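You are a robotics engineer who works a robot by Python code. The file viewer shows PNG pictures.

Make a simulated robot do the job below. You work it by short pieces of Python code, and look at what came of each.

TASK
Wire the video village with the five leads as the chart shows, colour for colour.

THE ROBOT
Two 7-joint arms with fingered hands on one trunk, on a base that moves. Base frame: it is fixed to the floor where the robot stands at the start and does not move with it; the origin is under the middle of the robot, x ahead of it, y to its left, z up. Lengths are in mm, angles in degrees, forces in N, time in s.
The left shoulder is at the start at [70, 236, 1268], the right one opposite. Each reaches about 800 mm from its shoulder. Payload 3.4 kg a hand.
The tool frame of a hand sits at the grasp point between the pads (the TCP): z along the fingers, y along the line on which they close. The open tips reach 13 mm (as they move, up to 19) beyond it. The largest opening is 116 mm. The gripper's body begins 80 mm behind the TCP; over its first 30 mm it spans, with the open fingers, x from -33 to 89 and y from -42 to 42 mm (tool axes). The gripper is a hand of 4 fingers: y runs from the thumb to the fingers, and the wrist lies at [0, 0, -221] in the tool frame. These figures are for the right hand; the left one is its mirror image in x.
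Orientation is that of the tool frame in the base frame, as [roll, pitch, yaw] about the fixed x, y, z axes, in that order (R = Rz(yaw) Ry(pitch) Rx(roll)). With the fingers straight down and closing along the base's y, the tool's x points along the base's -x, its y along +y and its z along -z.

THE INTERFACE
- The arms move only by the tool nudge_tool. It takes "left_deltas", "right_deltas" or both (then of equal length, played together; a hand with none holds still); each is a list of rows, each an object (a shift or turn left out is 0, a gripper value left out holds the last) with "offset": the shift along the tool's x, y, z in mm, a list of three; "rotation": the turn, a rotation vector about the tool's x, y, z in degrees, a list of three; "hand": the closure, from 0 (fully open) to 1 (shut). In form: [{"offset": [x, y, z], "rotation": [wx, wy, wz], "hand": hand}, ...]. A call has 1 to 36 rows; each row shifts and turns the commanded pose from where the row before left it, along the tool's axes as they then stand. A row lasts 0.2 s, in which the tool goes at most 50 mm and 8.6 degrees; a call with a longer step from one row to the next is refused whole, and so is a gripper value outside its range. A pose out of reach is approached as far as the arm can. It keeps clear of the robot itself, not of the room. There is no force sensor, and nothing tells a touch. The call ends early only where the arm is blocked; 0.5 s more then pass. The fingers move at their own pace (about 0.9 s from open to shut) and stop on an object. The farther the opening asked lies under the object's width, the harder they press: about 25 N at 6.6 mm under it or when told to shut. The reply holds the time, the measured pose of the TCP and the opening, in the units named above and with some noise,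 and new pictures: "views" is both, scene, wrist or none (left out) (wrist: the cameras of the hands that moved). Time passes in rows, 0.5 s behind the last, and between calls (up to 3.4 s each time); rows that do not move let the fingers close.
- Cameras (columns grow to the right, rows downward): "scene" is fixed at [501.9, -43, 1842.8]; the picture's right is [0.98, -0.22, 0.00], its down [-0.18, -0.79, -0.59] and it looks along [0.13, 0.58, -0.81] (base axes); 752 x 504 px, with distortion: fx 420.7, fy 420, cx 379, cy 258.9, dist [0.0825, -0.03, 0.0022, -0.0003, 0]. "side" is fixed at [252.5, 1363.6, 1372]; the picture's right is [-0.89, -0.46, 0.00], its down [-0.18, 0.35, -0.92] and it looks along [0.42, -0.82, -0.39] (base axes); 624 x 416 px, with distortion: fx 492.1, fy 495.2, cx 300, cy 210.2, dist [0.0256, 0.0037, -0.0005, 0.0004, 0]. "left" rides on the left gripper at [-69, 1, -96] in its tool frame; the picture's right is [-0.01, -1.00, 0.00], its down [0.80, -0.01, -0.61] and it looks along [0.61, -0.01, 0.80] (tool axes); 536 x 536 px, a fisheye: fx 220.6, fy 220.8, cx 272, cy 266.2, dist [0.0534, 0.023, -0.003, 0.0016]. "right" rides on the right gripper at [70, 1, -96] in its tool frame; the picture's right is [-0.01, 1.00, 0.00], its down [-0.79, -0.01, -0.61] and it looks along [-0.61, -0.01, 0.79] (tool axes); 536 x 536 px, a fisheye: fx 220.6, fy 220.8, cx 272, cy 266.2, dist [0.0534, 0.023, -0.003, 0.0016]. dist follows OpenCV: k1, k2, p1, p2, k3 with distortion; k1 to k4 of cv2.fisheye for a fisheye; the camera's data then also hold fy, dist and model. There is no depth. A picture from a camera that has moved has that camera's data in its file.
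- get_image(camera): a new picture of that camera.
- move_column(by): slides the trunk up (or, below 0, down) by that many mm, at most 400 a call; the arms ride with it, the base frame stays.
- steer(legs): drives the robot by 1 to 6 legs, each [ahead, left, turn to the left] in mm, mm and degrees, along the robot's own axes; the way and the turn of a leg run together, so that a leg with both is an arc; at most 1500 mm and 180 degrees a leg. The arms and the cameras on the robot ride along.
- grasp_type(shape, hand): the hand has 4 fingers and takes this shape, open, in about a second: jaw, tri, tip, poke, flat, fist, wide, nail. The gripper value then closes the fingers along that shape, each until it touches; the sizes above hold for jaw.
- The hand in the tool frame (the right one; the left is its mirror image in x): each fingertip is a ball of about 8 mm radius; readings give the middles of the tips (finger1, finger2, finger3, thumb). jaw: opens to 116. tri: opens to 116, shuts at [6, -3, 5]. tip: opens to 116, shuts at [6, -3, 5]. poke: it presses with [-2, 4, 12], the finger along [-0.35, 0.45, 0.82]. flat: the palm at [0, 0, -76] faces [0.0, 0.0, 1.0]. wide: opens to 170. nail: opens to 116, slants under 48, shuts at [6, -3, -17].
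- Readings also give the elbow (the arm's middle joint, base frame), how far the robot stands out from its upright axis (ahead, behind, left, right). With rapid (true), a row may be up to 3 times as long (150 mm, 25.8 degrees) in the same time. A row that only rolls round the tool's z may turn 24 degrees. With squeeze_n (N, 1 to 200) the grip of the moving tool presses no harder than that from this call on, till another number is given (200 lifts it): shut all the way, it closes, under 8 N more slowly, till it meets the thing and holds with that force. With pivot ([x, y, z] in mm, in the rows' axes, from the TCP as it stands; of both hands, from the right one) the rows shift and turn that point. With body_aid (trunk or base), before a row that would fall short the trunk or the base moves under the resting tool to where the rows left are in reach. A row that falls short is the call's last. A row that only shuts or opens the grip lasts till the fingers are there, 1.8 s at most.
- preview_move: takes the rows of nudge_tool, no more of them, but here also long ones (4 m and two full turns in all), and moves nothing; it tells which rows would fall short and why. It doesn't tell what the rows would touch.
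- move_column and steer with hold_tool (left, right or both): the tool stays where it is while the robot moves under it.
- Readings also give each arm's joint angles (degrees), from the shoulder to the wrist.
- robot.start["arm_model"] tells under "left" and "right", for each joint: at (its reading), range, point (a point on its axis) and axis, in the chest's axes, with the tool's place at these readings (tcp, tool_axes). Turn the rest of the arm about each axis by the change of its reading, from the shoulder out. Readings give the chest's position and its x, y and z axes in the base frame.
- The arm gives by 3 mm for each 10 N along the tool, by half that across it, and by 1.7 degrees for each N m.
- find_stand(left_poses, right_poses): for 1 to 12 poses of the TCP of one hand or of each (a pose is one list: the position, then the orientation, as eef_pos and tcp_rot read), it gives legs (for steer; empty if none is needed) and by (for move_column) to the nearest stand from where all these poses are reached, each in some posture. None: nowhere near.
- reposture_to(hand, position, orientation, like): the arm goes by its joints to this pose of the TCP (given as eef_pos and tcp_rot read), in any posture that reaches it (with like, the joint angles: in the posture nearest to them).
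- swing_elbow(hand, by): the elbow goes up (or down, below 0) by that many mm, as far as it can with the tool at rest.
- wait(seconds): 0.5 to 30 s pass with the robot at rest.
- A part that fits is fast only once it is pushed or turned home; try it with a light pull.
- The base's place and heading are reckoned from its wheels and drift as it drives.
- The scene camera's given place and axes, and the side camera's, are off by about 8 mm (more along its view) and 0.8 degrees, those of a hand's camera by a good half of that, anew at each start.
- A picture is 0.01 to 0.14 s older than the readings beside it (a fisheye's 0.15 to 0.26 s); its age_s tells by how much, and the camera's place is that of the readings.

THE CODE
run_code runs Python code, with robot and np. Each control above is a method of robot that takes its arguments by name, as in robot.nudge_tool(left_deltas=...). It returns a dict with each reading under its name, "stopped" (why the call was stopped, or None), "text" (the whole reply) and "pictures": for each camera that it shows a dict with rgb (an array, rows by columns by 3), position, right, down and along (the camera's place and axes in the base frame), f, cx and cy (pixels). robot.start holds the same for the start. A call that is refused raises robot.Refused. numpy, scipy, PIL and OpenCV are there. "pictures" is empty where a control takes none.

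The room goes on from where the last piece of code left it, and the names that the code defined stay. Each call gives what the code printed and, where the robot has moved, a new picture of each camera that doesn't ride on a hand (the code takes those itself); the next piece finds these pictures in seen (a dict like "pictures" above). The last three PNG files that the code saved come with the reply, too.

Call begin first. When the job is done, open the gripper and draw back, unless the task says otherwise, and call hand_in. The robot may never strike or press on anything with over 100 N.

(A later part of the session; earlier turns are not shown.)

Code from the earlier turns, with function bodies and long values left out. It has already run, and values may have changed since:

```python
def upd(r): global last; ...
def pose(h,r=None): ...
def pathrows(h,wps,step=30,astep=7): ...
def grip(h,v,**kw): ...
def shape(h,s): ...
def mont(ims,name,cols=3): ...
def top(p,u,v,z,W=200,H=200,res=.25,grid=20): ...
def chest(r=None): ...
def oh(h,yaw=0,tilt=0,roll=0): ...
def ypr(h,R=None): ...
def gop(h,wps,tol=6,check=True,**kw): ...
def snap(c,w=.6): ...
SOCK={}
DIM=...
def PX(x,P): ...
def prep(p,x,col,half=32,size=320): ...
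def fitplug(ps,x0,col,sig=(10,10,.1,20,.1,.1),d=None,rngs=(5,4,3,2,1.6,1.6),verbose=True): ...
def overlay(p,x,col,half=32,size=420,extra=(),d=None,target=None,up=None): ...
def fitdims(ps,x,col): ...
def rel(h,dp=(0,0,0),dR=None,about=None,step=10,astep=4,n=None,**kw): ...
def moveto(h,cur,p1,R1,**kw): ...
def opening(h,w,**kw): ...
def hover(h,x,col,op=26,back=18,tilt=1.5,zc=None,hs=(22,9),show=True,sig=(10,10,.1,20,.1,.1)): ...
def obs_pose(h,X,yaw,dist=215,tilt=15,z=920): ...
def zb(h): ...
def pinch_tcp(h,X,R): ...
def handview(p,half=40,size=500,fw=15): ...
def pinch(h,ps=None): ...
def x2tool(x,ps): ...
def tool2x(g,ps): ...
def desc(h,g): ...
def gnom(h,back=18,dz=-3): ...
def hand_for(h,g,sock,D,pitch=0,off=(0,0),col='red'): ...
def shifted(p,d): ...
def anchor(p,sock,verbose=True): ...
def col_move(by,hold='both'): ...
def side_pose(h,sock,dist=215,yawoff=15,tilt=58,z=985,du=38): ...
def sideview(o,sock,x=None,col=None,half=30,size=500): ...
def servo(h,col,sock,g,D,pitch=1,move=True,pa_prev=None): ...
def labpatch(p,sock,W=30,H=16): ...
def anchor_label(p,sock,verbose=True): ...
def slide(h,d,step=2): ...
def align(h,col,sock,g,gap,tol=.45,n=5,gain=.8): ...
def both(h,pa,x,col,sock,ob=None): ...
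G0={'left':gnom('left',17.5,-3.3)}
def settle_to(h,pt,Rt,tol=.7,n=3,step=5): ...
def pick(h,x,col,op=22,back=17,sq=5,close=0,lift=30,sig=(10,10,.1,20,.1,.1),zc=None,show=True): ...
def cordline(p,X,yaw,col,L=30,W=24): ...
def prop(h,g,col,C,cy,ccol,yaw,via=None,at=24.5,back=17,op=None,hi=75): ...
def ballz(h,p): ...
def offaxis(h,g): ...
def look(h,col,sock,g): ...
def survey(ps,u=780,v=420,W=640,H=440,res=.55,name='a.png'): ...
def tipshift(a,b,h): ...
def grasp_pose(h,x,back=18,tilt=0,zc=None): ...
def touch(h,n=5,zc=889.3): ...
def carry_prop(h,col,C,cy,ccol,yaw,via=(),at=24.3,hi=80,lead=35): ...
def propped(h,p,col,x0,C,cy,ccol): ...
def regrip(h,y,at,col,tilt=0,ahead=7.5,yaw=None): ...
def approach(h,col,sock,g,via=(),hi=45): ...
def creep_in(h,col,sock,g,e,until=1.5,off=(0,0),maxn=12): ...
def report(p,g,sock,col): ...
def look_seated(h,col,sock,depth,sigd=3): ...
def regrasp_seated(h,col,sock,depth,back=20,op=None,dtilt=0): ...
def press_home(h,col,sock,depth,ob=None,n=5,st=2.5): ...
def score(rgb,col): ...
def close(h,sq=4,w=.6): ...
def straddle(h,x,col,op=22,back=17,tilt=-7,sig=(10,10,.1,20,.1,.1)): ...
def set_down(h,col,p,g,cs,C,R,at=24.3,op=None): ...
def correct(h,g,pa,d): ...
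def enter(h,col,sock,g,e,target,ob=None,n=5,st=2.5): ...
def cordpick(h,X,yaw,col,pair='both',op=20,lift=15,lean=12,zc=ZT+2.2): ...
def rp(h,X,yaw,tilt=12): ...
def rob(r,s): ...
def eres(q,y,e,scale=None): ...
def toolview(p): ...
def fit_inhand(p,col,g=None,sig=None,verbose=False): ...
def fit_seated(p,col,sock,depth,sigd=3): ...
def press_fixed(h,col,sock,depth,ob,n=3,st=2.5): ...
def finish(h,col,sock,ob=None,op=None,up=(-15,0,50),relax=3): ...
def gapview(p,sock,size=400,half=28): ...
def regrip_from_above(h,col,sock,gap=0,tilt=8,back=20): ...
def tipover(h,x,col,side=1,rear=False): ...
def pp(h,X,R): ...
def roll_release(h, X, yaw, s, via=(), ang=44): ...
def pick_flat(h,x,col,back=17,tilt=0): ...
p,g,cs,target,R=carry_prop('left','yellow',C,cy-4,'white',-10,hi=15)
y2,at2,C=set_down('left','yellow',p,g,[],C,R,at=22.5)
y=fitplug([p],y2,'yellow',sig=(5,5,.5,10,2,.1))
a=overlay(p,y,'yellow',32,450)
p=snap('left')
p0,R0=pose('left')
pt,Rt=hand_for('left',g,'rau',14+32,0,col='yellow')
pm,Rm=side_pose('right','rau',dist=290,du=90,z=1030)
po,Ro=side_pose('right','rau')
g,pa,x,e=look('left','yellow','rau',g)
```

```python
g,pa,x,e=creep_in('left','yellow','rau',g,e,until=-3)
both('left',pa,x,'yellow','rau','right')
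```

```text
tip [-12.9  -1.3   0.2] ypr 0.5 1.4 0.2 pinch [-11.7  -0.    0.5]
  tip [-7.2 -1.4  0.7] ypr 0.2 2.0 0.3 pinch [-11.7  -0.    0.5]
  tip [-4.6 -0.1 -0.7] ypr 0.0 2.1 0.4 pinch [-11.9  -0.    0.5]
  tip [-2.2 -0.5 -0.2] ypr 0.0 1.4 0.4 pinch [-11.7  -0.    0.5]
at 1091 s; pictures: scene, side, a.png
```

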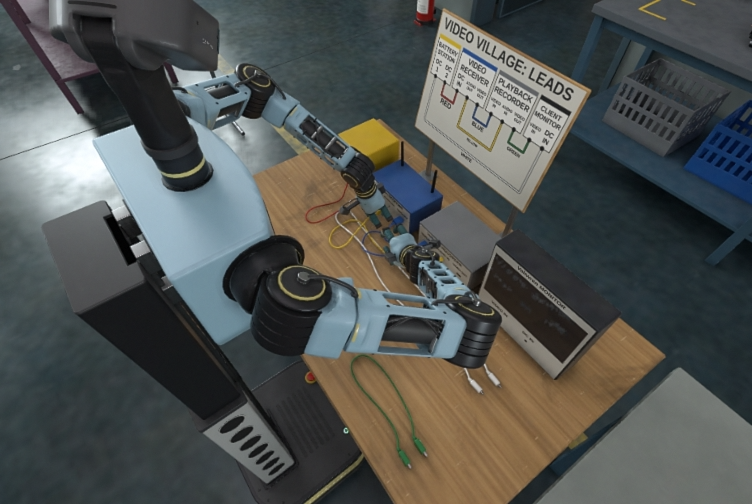

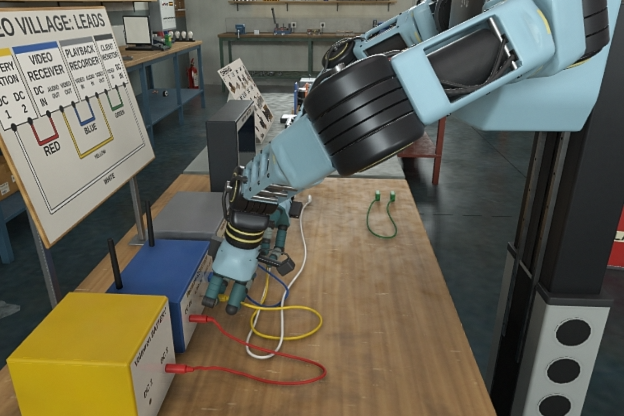

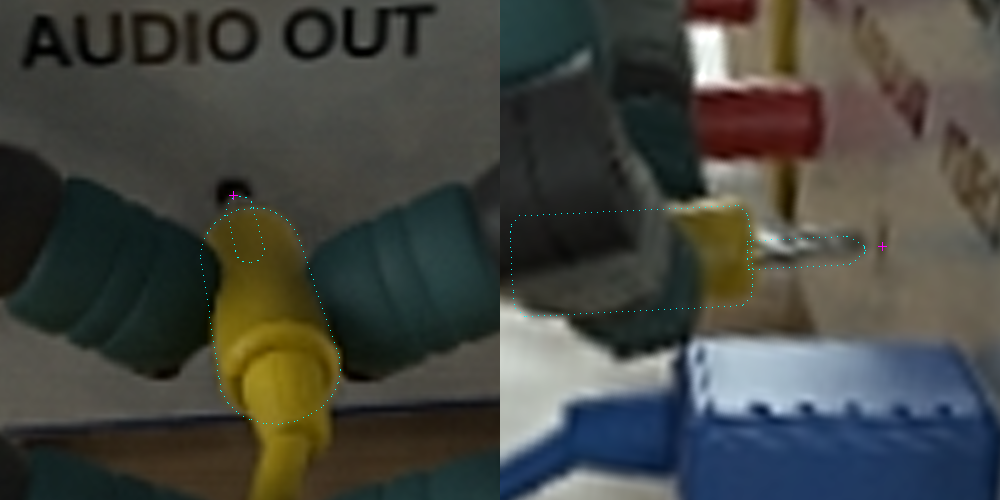

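```python
e2=e.copy();e2[1]=-.9;e2[2]=-.9
g,pa,x,e,im2=enter('left','yellow','rau',g,e2,8.5,'right',n=5)
mont(im2[-4:]+[overlay(pa,x,'yellow',30,400,extra=[SOCK['rau']],target=PX(x,(0,0,0)))],'a.png',3)
```

```text
tip [1.6 0.6 0. ] ypr 0.0 0.9 0.4 pinch [-11.9   0.    0.5]
  tip [ 3.4 -0.1  0. ] ypr -0.3 0.4 0.5 pinch [-11.7   0.1   0.5]
  tip [ 4.6 -0.1 -0.3] ypr -0.1 0.2 0.4 pinch [-11.6   0.2   0.5]
  tip [ 6.5 -0.1 -0.3] ypr -0.8 0.1 0.6 pinch [-11.8   0.2   0.5]
  tip [ 7.8 -0.3 -0.5] ypr -0.3 -0.0 0.5 pinch [-11.5   0.3   0.5]
at 1098 s; pictures: scene, side, a.png
```

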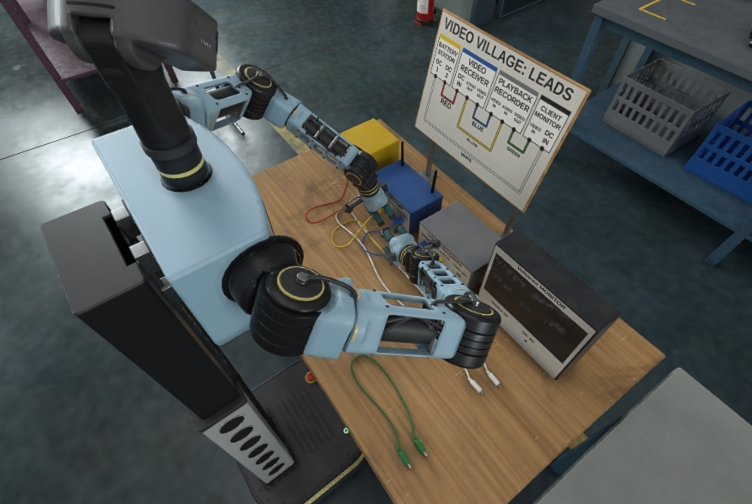

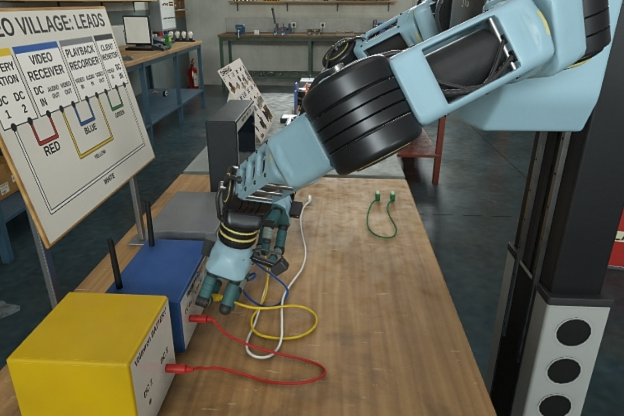

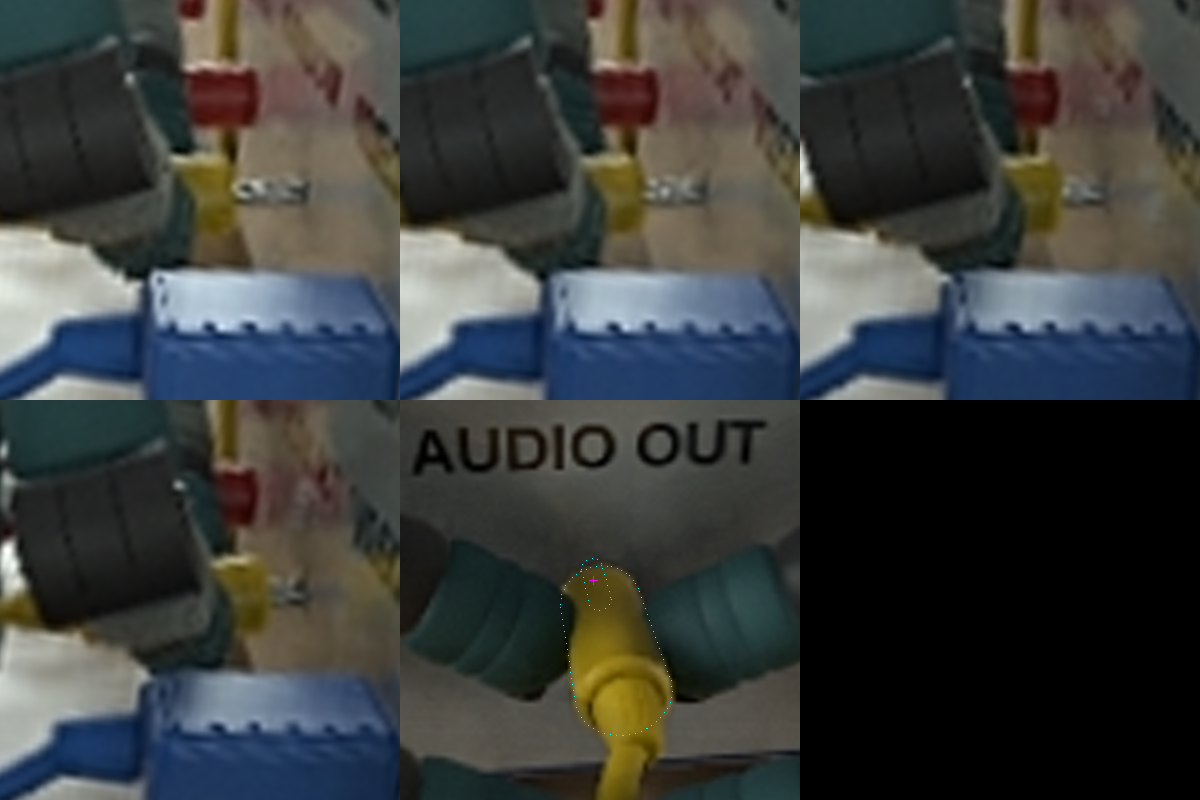

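```python
slide('left',(2.5,0,0),step=2.5);a=sideview(snap('right',.5),'rau',size=400)
slide('left',(-1.5,0,0))
pa,y=regrasp_seated('left','yellow','rau',9.5)
mont([a,sideview(snap('right',0),'rau',size=400),overlay(pa,y,'yellow',30,400,extra=[SOCK['rau']])],'a.png',3)
```

```text
seated: gap 5.0 side 0.0/0.0 yaw 1.3 pitch -0.9 n 50 rms 0.08;  pinch from face -7.8, from socket axis [-12.8  -0.3   0.4]
  seated: gap 4.8 side 0.1/0.0 yaw 1.1 pitch -0.4 n 57 rms 0.12;  pinch from face -20.8, from socket axis [-25.6   1.1   1. ]
  seated: gap 4.4 side 0.1/0.0 yaw 1.2 pitch 0.1 n 59 rms 0.13;  pinch from face -19.1, from socket axis [-23.5   0.9  -0.4]
  seated: gap 4.1 side 0.2/-0.0 yaw 1.3 pitch -0.1 n 55 rms 0.15;  pinch from face -20.9, from socket axis [-25.   -0.3  -0.2]
at 1105 s; pictures: scene, side, a.png
```

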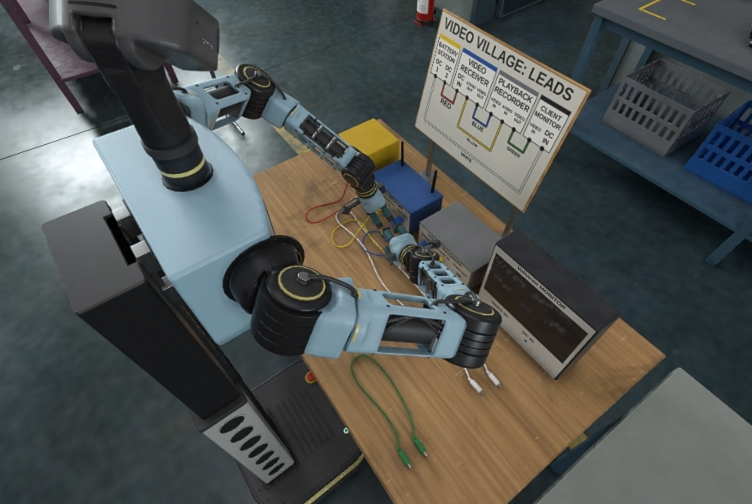

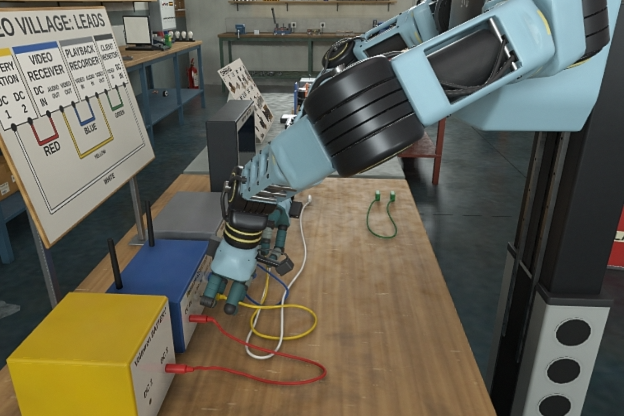

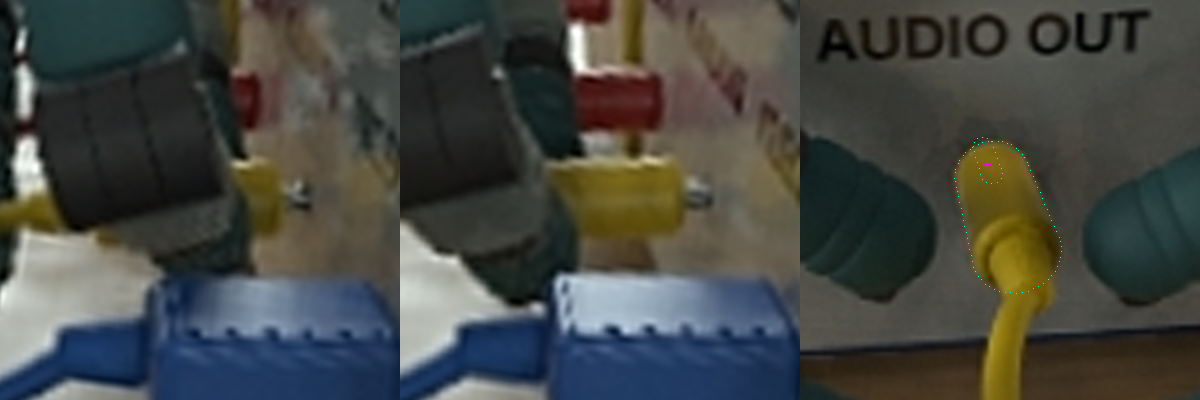

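```python
slide('left',(1.5,0,0))
grip('left',1,squeeze_n=30)
gap=press_home('left','yellow','rau',9.5,'right',n=4)
```

```text
seated: gap 4.4 side -0.0/0.0 yaw -0.2 pitch -1.2 n 29 rms 0.12;  pinch from face -19.2, from socket axis [-23.5   0.4  -0.2]
  seated: gap 3.7 side 0.1/-0.0 yaw -0.0 pitch -1.0 n 29 rms 0.10;  pinch from face -19.0, from socket axis [-22.7   0.2  -0.2]
  seated: gap 3.3 side 0.1/-0.0 yaw 0.9 pitch -1.1 n 30 rms 0.12;  pinch from face -19.5, from socket axis [-22.8  -0.    0.4]
  seated: gap -0.6 side 0.2/-0.0 yaw 0.8 pitch -1.5 n 30 rms 0.10;  pinch from face -18.7, from socket axis [-18.1  -0.3  -0.1]
at 1112 s; pictures: scene, side, a.png
```

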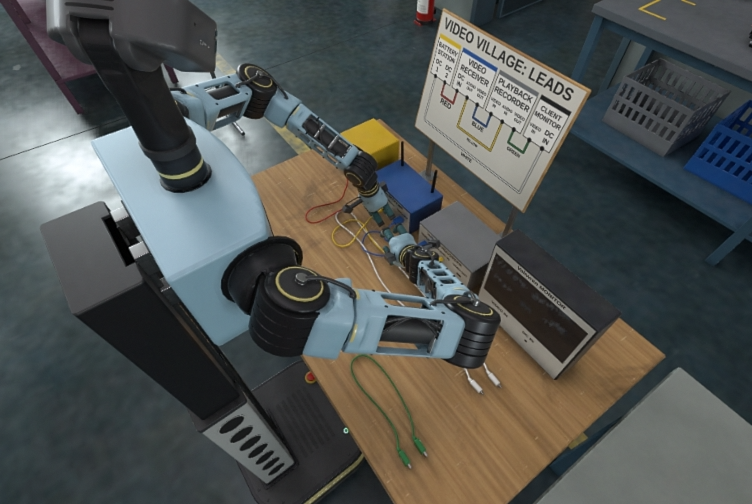

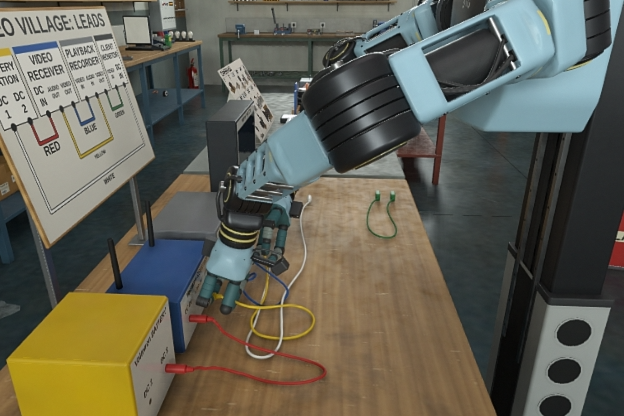

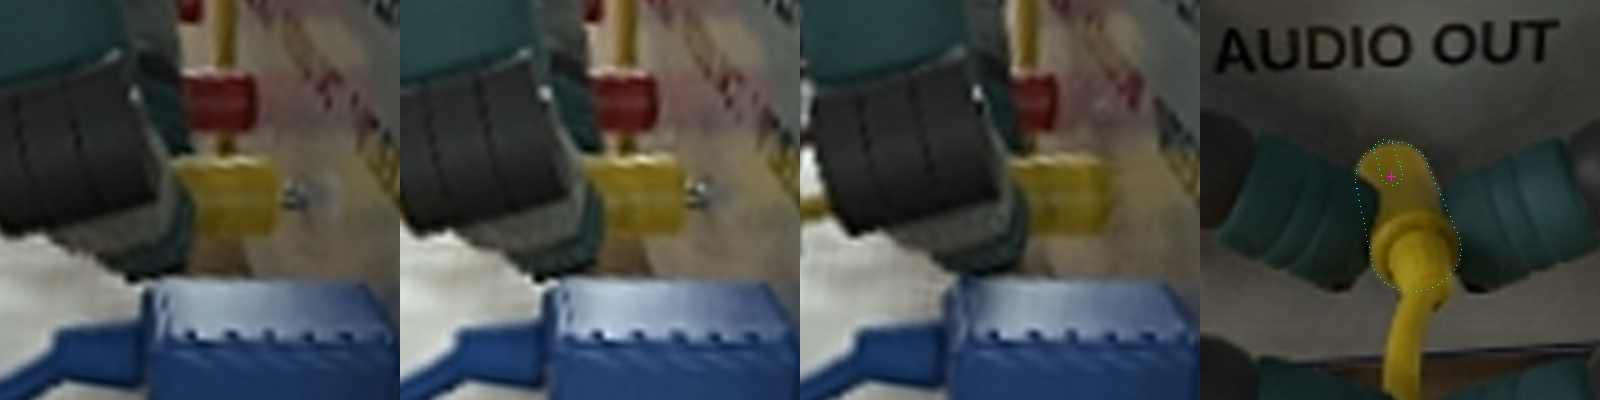

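```python
def letgo(h,col,sock,ob,extra=2,up=(-10,0,55)):
    slide(h,(extra,0,0),step=2.5);a=sideview(snap(ob,.5),sock,size=400) if ob else None
    slide(h,(-2.5,0,0));opening(h,DIM[col]['w']+14);slide(h,(-5,0,0));rel(h,up,step=8)
    p=snap(h,.5);ims=[handview(p,60,400)]
    if ob: ims=[a,sideview(snap(ob,0),sock,size=400)]+ims
    mont(ims,'a.png',3)
letgo('left','yellow','rau','right')
```

```text
at 1118 s; pictures: scene, side, a.png
```

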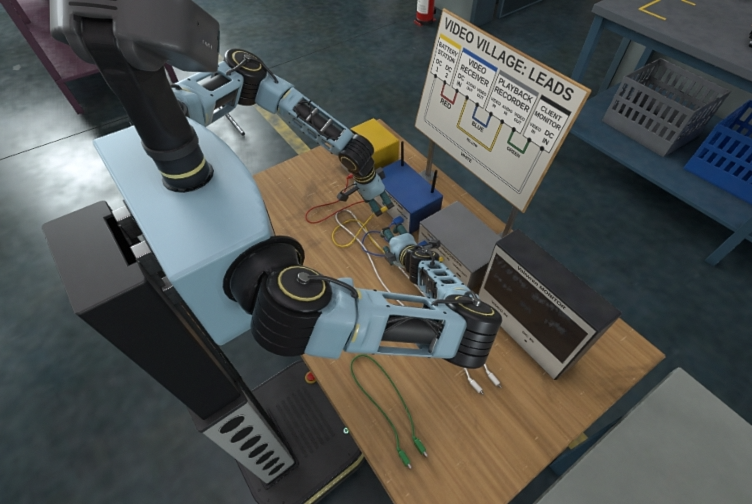

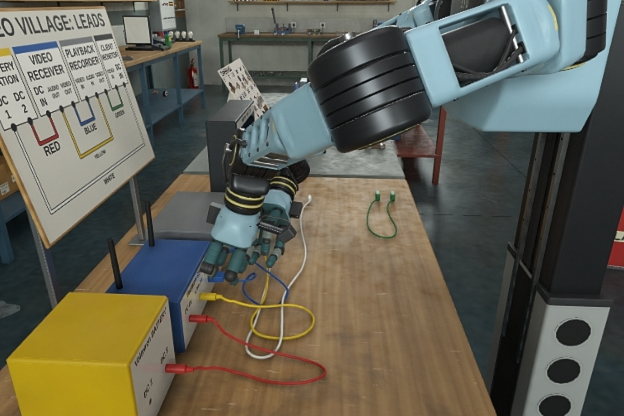

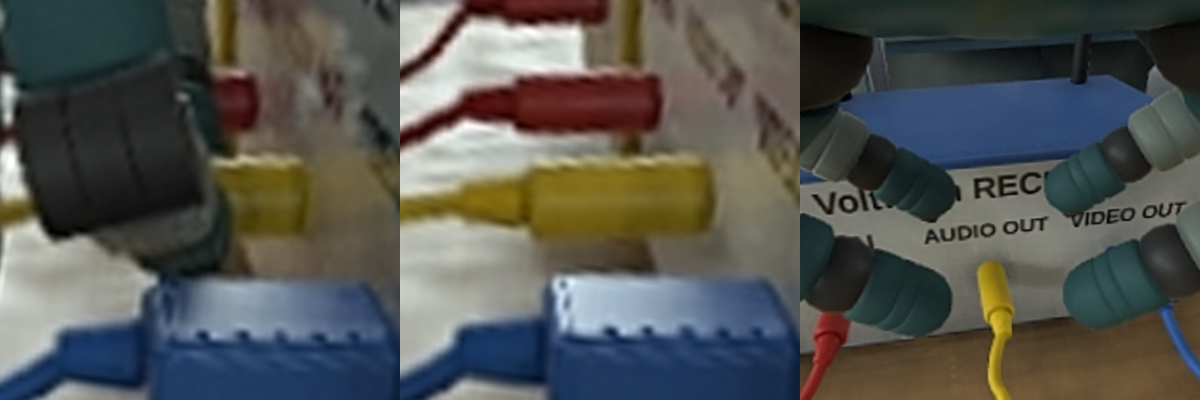

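```python
gop('right',[(pm,Rm),([830,130,1030],oh('right',0)),([790,20,1020],oh('right',0))],quiet=True)
opening('right',116)
gop('left',[([860,450,1030],oh('left',0)),([790,440,1030],oh('left',0))],quiet=True)
shape('left','jaw');opening('left',116)
pl=snap('left');pr=snap('right',0)
survey([pl,pr],800,260,900,440,.65)
```

```text
at 1130 s; pictures: scene, side, a.png
```

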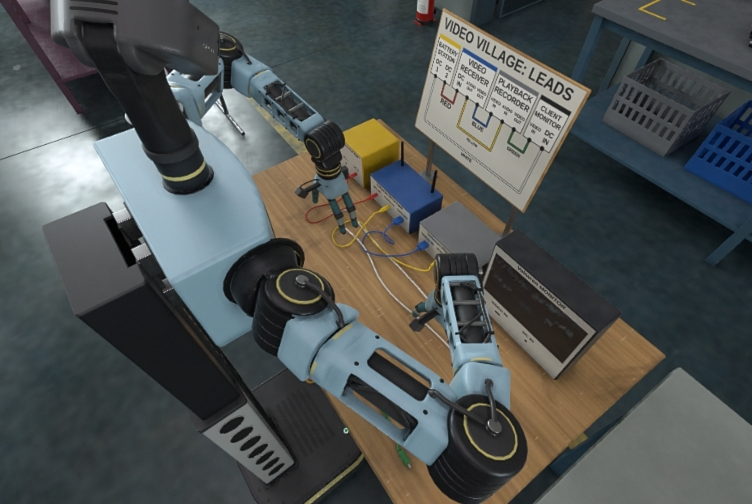

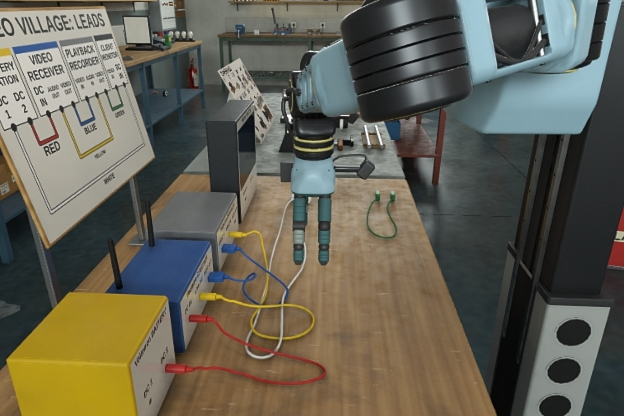

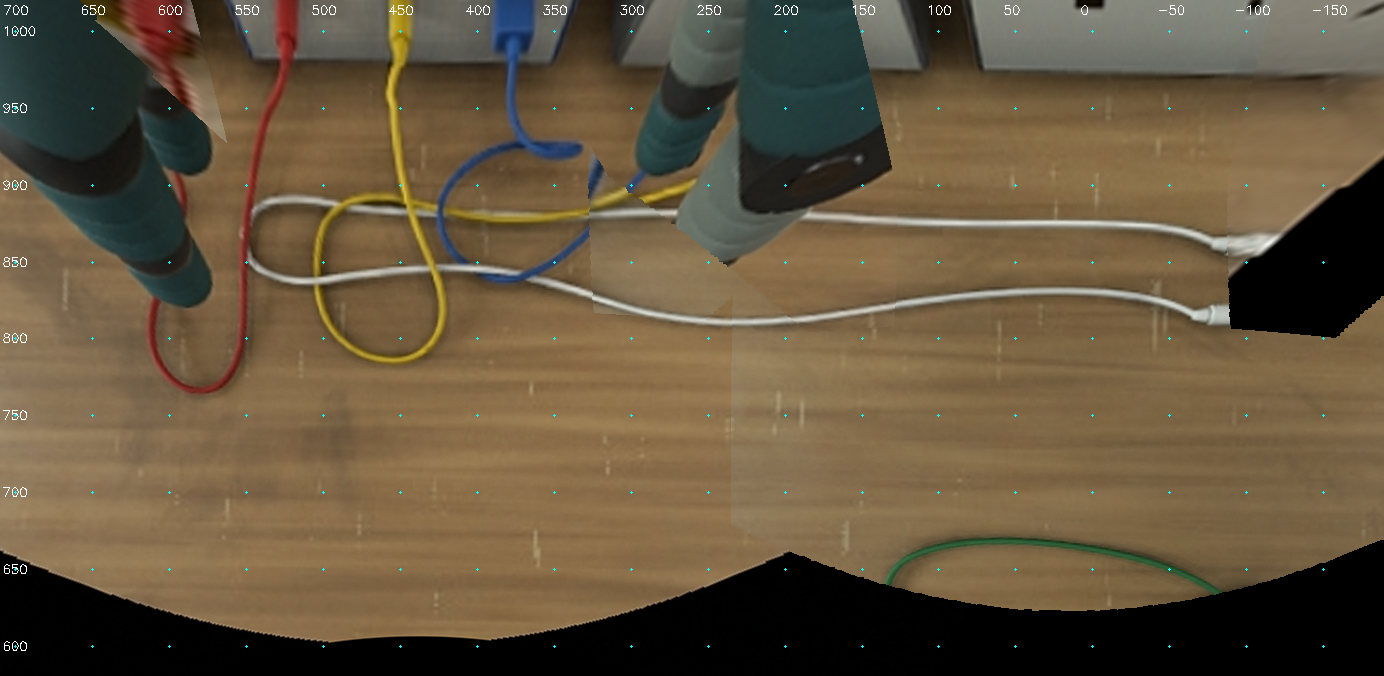

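```python
mont([top(pl,855,450,884,260,170,.2,50)],'a.png')
def prev(h,wps):
    rr=pathrows(h,wps,80,25)[0];t=robot.preview_move(**{h+'_deltas':rr[:36]})['text'];print(len(rr),t[:300])
prev('right',[([822,-30,960],oh('right',45)),([822,-30,885],oh('right',85)),([800,-20,970],oh('right',70)),([700,60,980],oh('right',10)),([680,220,980],oh('right',-50)),([700,360,960],oh('right',-80)),([700,380,890],oh('right',-80))])
print(chest()[0])
```

```text
15 every row is in reach
right fingertips at the last pose, as now bent (base frame): [[539.0, 676.0, 885.0], [559.0, 645.0, 885.0], [449.0, 573.0, 885.0], [428.0, 604.0, 885.0]]
[ 443.49  294.29 1347.9 ]
at 1130 s; pictures: scene, side, a.png
```

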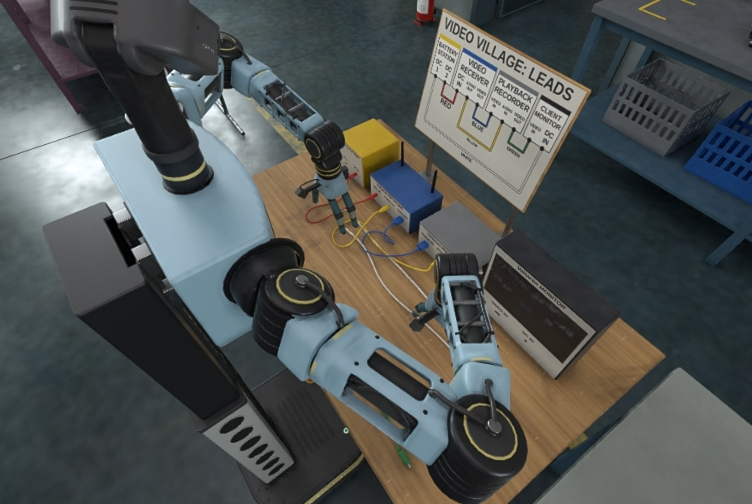

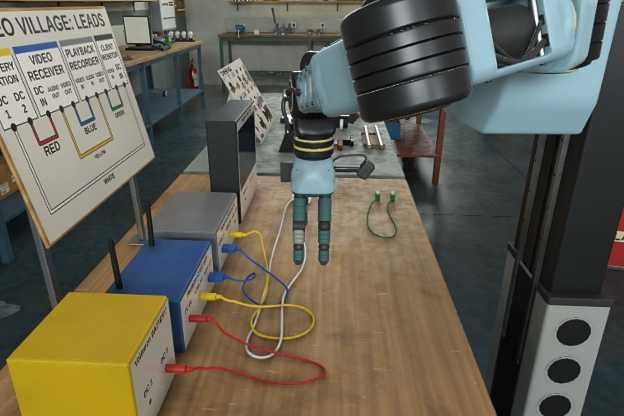

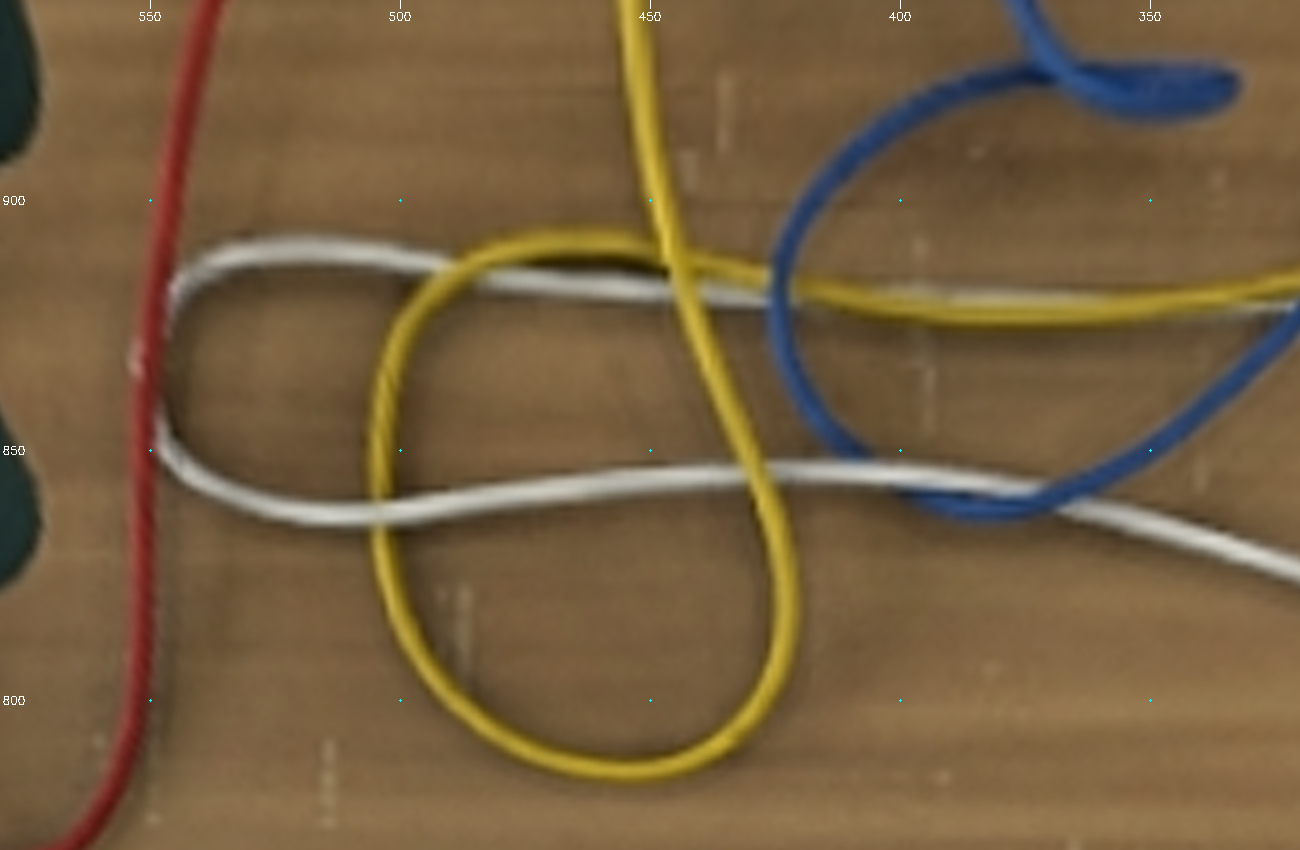

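```python
gop('left',[([790,640,1040],oh('left',0))],quiet=True)
X,yw=cordline(pr,(828,-25),-98,'white',L=40,W=24)
opening('right',20)
gop('right',[([815,-20,980],oh('right',45))],quiet=True)
cordpick('right',X,yw+180,'white','both')
```

```text
left at [ 789.4   642.91 1038.2 ] err [-0.6   2.91 -1.8 ] ang 0.1 open 115.7 J [  88.   90. -106.  127.   79.  -76.  -51.] elb [ 542.  804. 1340.]
  cord [828.27 -25.04 882.2 ] yaw -98.1 w 6.0 ok 144 sd 0.26
  cord [827.88 -24.98 882.2 ] yaw 80.4 w 5.2 ok 143 sd 0.47
  over contact 0.1
at 1145 s; pictures: scene, side, b.png
```

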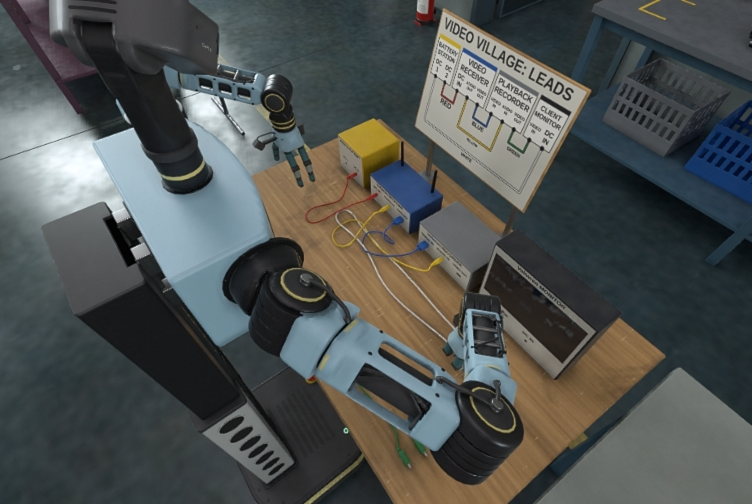

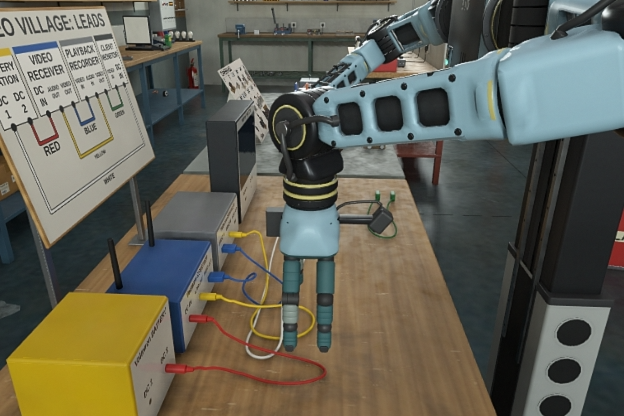

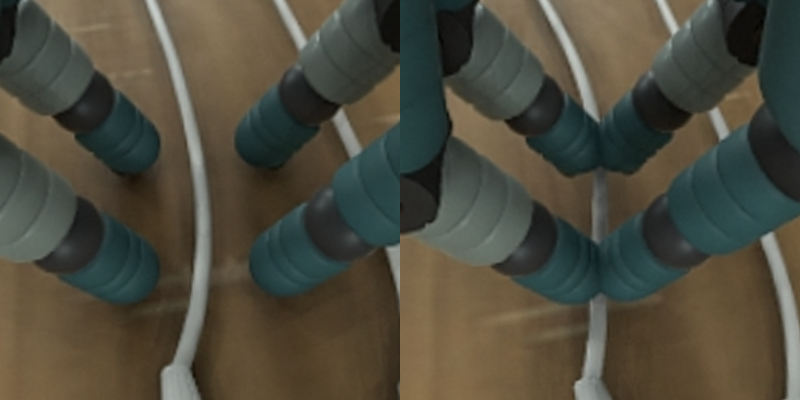

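```python
rel('right',(-10,5,55),step=10);p=snap('right')
mont([handview(p,90,500,0),p['rgb']],'a.png')
```

```text
at 1148 s; pictures: scene, side, a.png
```

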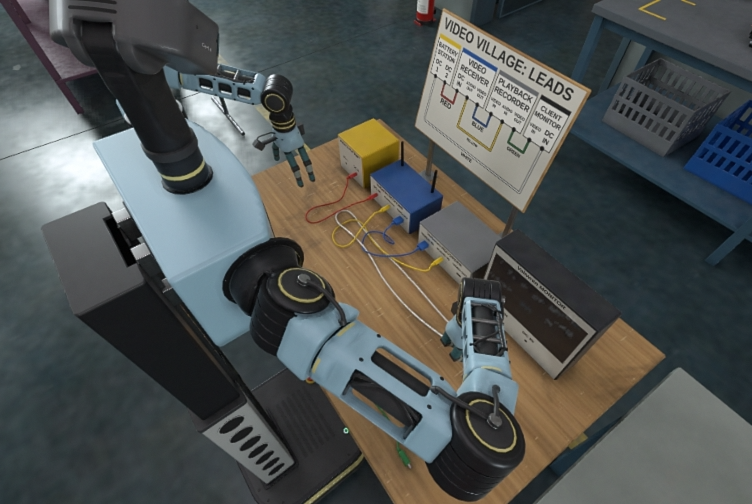

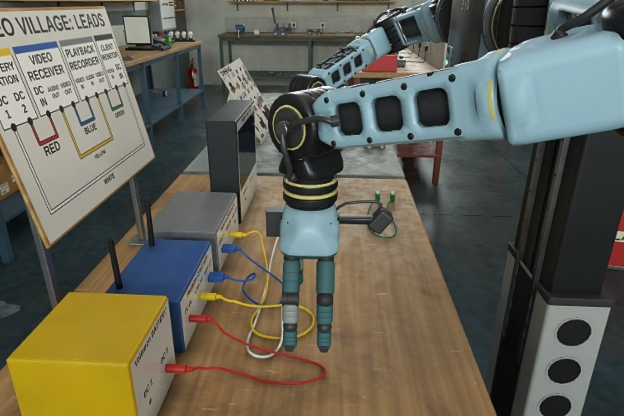

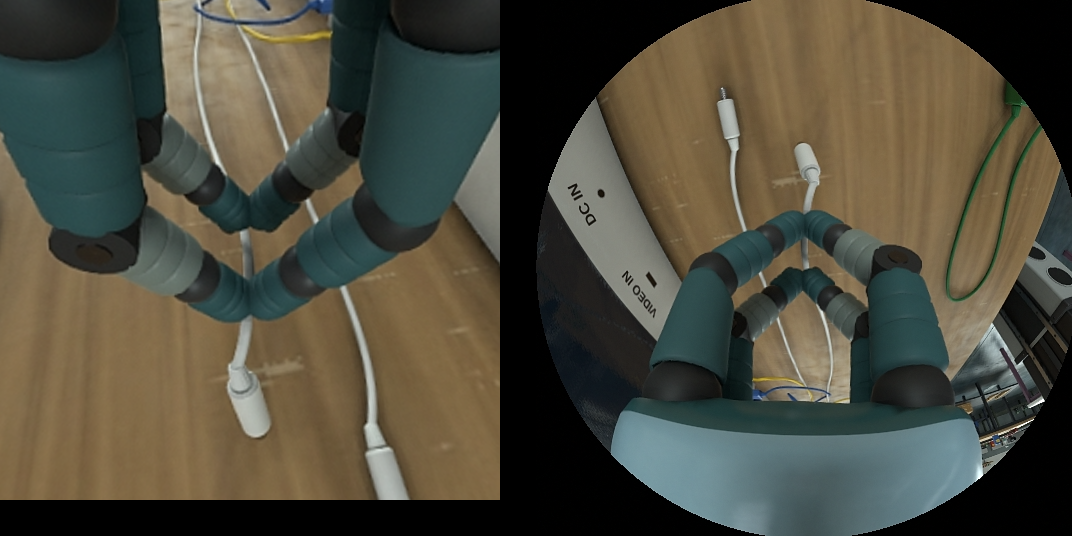

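```python
gop('right',[([790,0,975],oh('right',60)),([715,80,975],oh('right',5)),([690,220,975],oh('right',-50)),([705,370,960],oh('right',-85))],step=22,astep=6)
p=snap('right')
mont([handview(p,90,500,0),p['rgb']],'a.png')
```

```text
right at [705.72 370.99 958.9 ] err [ 0.72  0.99 -1.1 ] ang 0.3 open 0.0 J [  39.    4.  -83.  103.   40. -102.   85.] elb [ 685.   65. 1138.]
at 1156 s; pictures: scene, side, a.png
```

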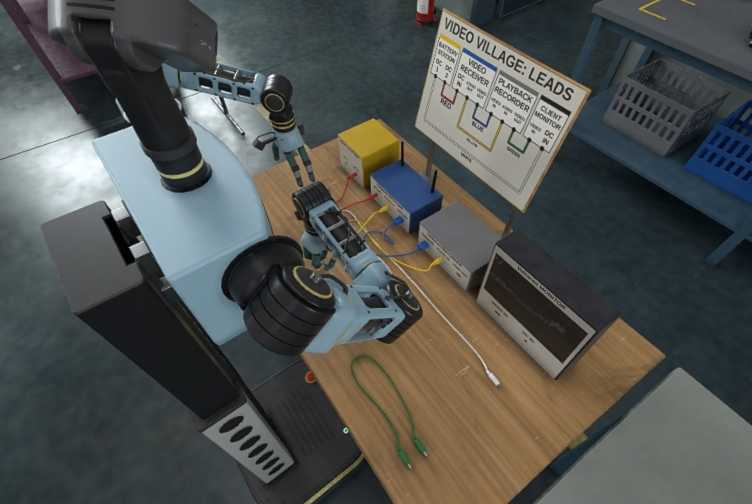

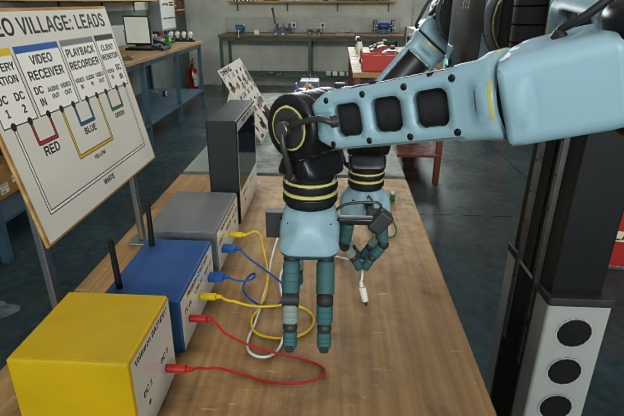

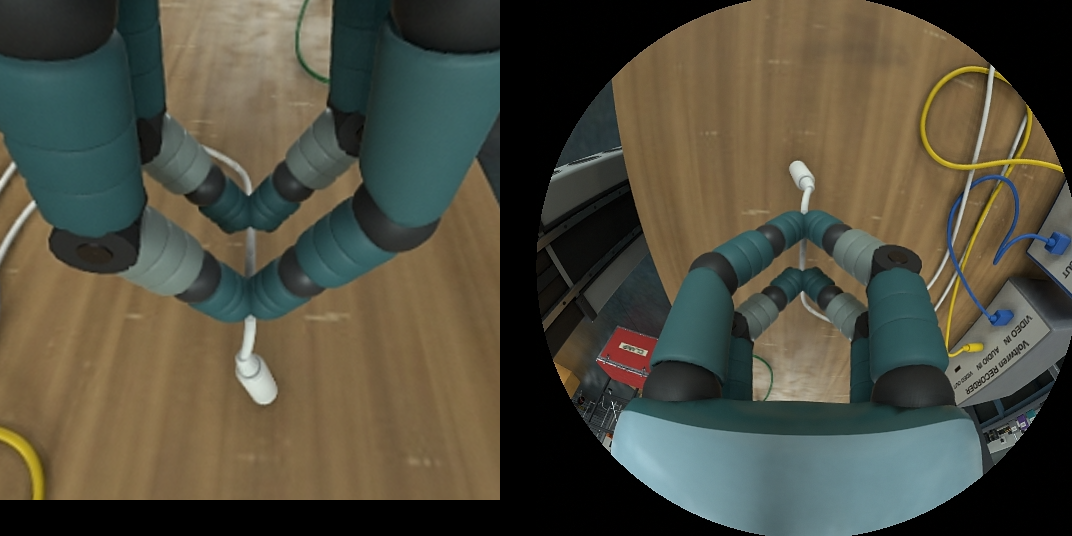

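```python
Rr=oh('right',-85)
gop('right',[([708,420,955],Rr),([708,418,935],Rr),([708,400,905],Rr),([708,395,886.5],Rr)],step=12,quiet=True)
opening('right',24);rel('right',(0,0,70),step=15)
gop('right',[([720,250,1000],oh('right',-40)),([760,100,1020],oh('right',0))],quiet=True)
opening('right',116)
gop('left',[([720,520,1030],oh('left',0))],quiet=True)
pl=snap('left');pr=snap('right',0)
survey([pl,pr],800,360,900,440,.65)
```

```text
right at [708.16 397.25 894.1 ] err [0.16 2.25 7.6 ] ang 0.7 open 0.0 J [ 37.  -1. -87.  88.  36. -91.  82.] elb [ 674.   89. 1134.]
Traceback (most recent call last):
  File "code132", line 6, in <module>
    gop('left',[([720,520,1030],oh('left',0))],quiet=True)
    ~~~^^^^^^^^^^^^^^^^^^^^^^^^^^^^^^^^^^^^^^^^^^^^^^^^^^^
  File "code16", line 10, in gop
    if not t.startswith('every row'): raise Short(t)
                                      ^^^^^^^^^^^^^^
Short: left hand would fall short: row 3 (row 3: joint 4 at its end (1 is at the shoulder); short by 12.0 mm and 0.0 degrees; the last pose is in reach with the trunk moved by 50.0 mm; with body_aid the robot looks for a place from which the rows are in reach)
left fingertips at the last pose, as now bent (base frame): [[466.0, 693.0, 1027.0], [501.0, 708.0, 1026.0], [449.0, 831.0, 1026.0], [414.0, 815.0, 1026.0]]
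at 1167 s; pictures: scene, side
```

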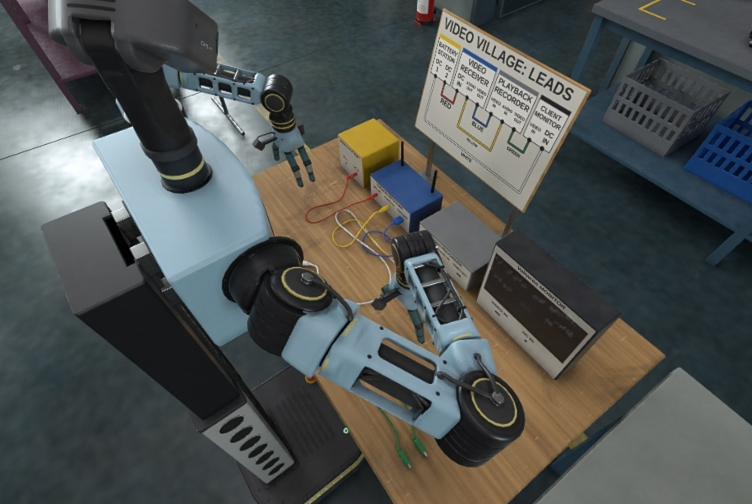

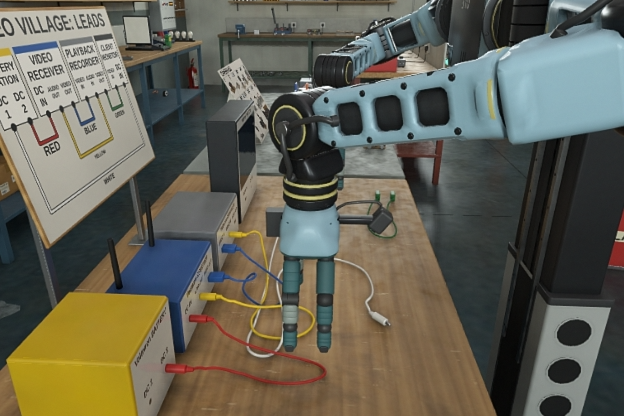

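```python
gop('left',[([760,500,1000],oh('left',0))],quiet=True)
pl=snap('left');pr=snap('right',0)
survey([pl,pr],800,360,900,440,.65)
```

```text
at 1169 s; pictures: scene, side, a.png
```

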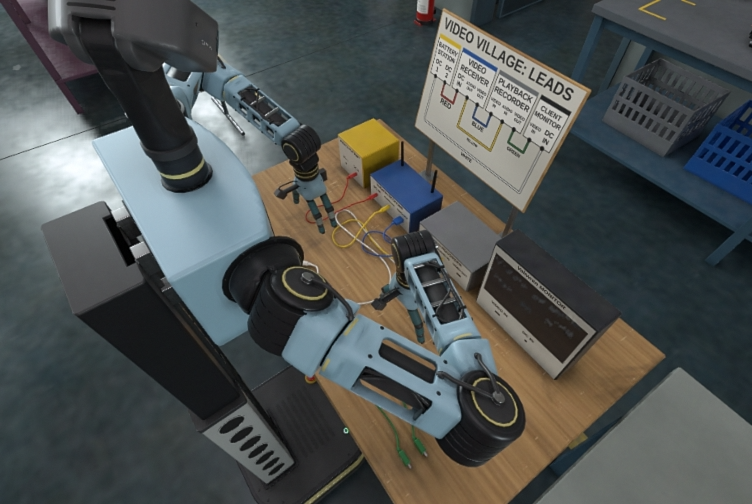

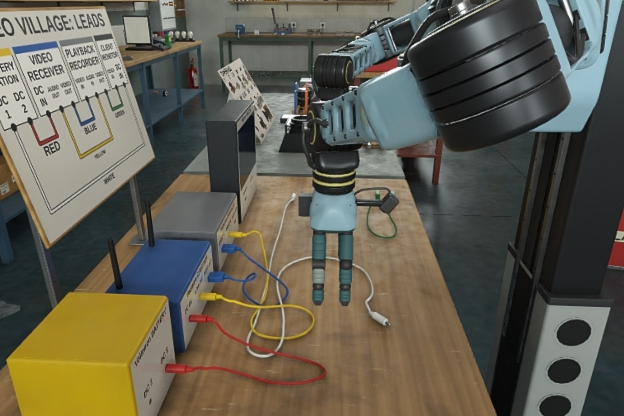

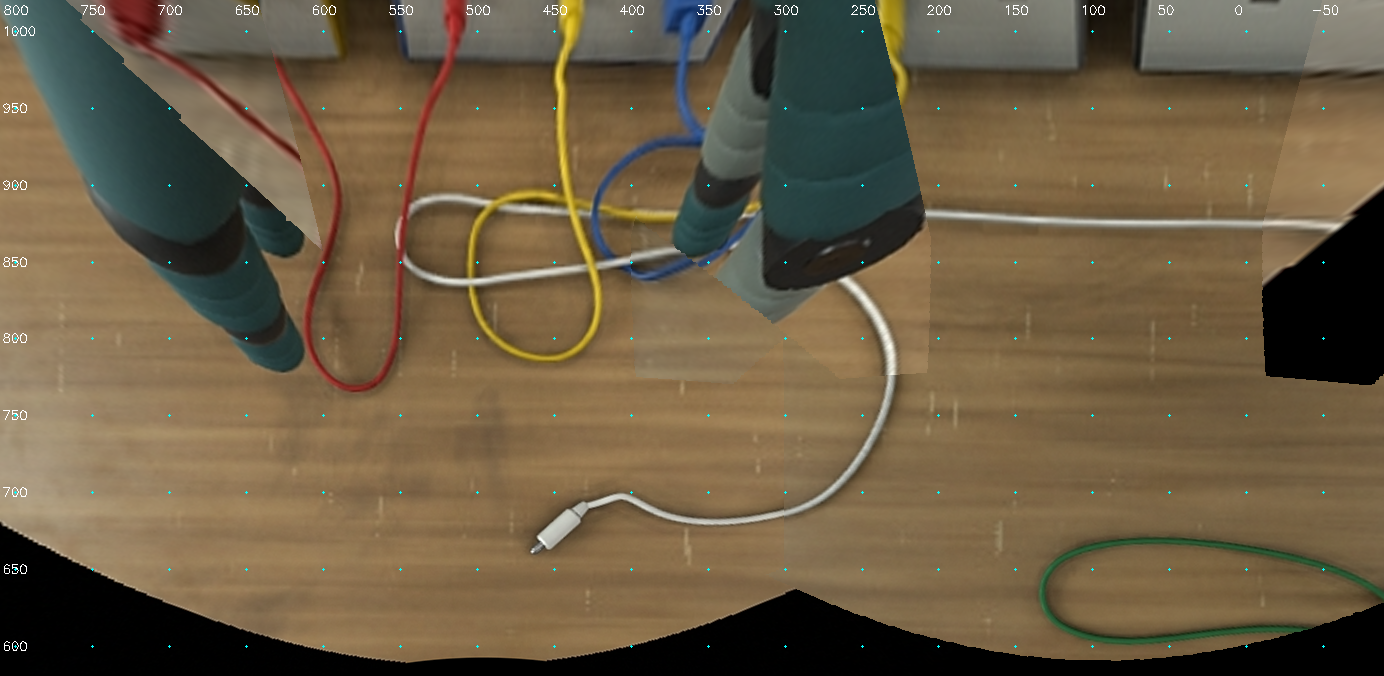

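```python
X,yw=cordline(pl,(687,375),70,'white',L=40,W=24)
opening('left',20)
gop('left',[([720,420,960],oh('left',40))],quiet=True)
cordpick('left',X,yw,'white','both')
rel('left',(5,10,45),step=10);p=snap('left')
mont([handview(p,90,500,0)],'a.png')
```

```text
cord [685.78 375.45 882.2 ] yaw 73.0 w 5.1 ok 160 sd 0.70
  cord [684.29 375.9  882.2 ] yaw 75.4 w 5.2 ok 160 sd 0.62
  over contact 0.4
at 1185 s; pictures: scene, side, b.png, a.png
```

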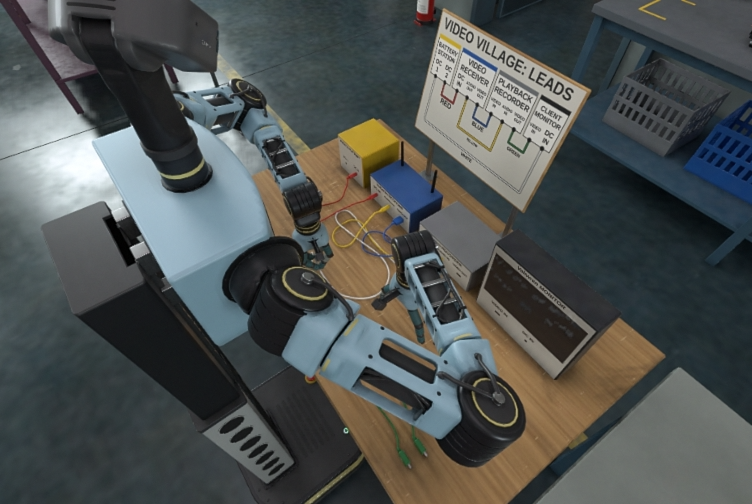

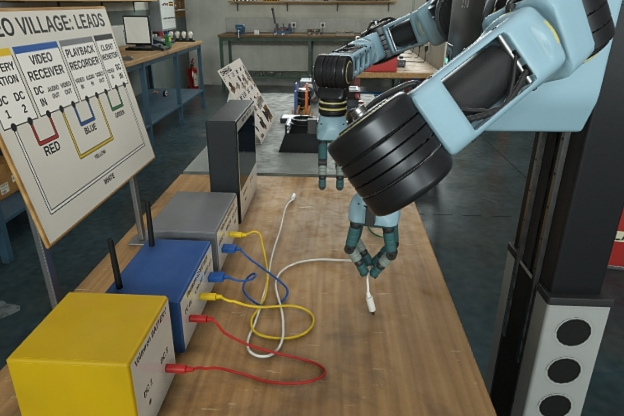

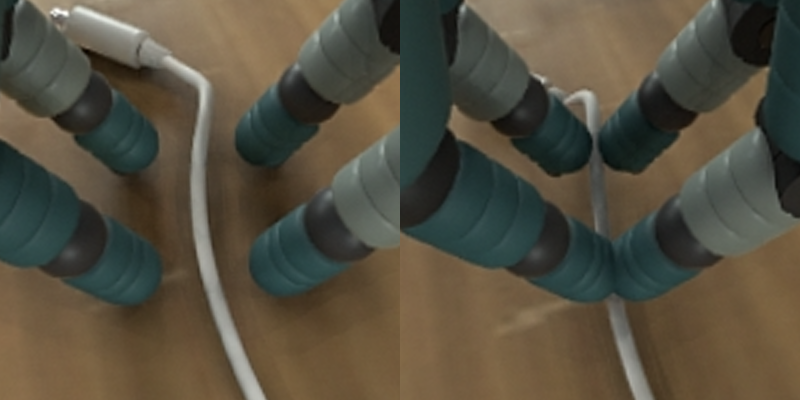

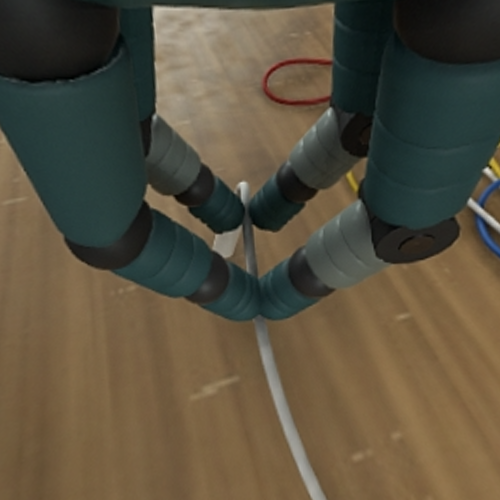

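```python
Rr=oh('left',70)
gop('left',[([715,480,975],Rr),([735,640,975],Rr),([735,640,945],Rr),([720,620,920],Rr),([705,600,900],Rr),([703,597,895.5],Rr)],step=16,quiet=True)
opening('left',30);rel('left',(0,10,50),step=15);opening('left',80)
pl=snap('left')
mont([top(pl,770,600,884,300,260,.33,50)],'a.png')
```

```text
at 1196 s; pictures: scene, side, a.png
```

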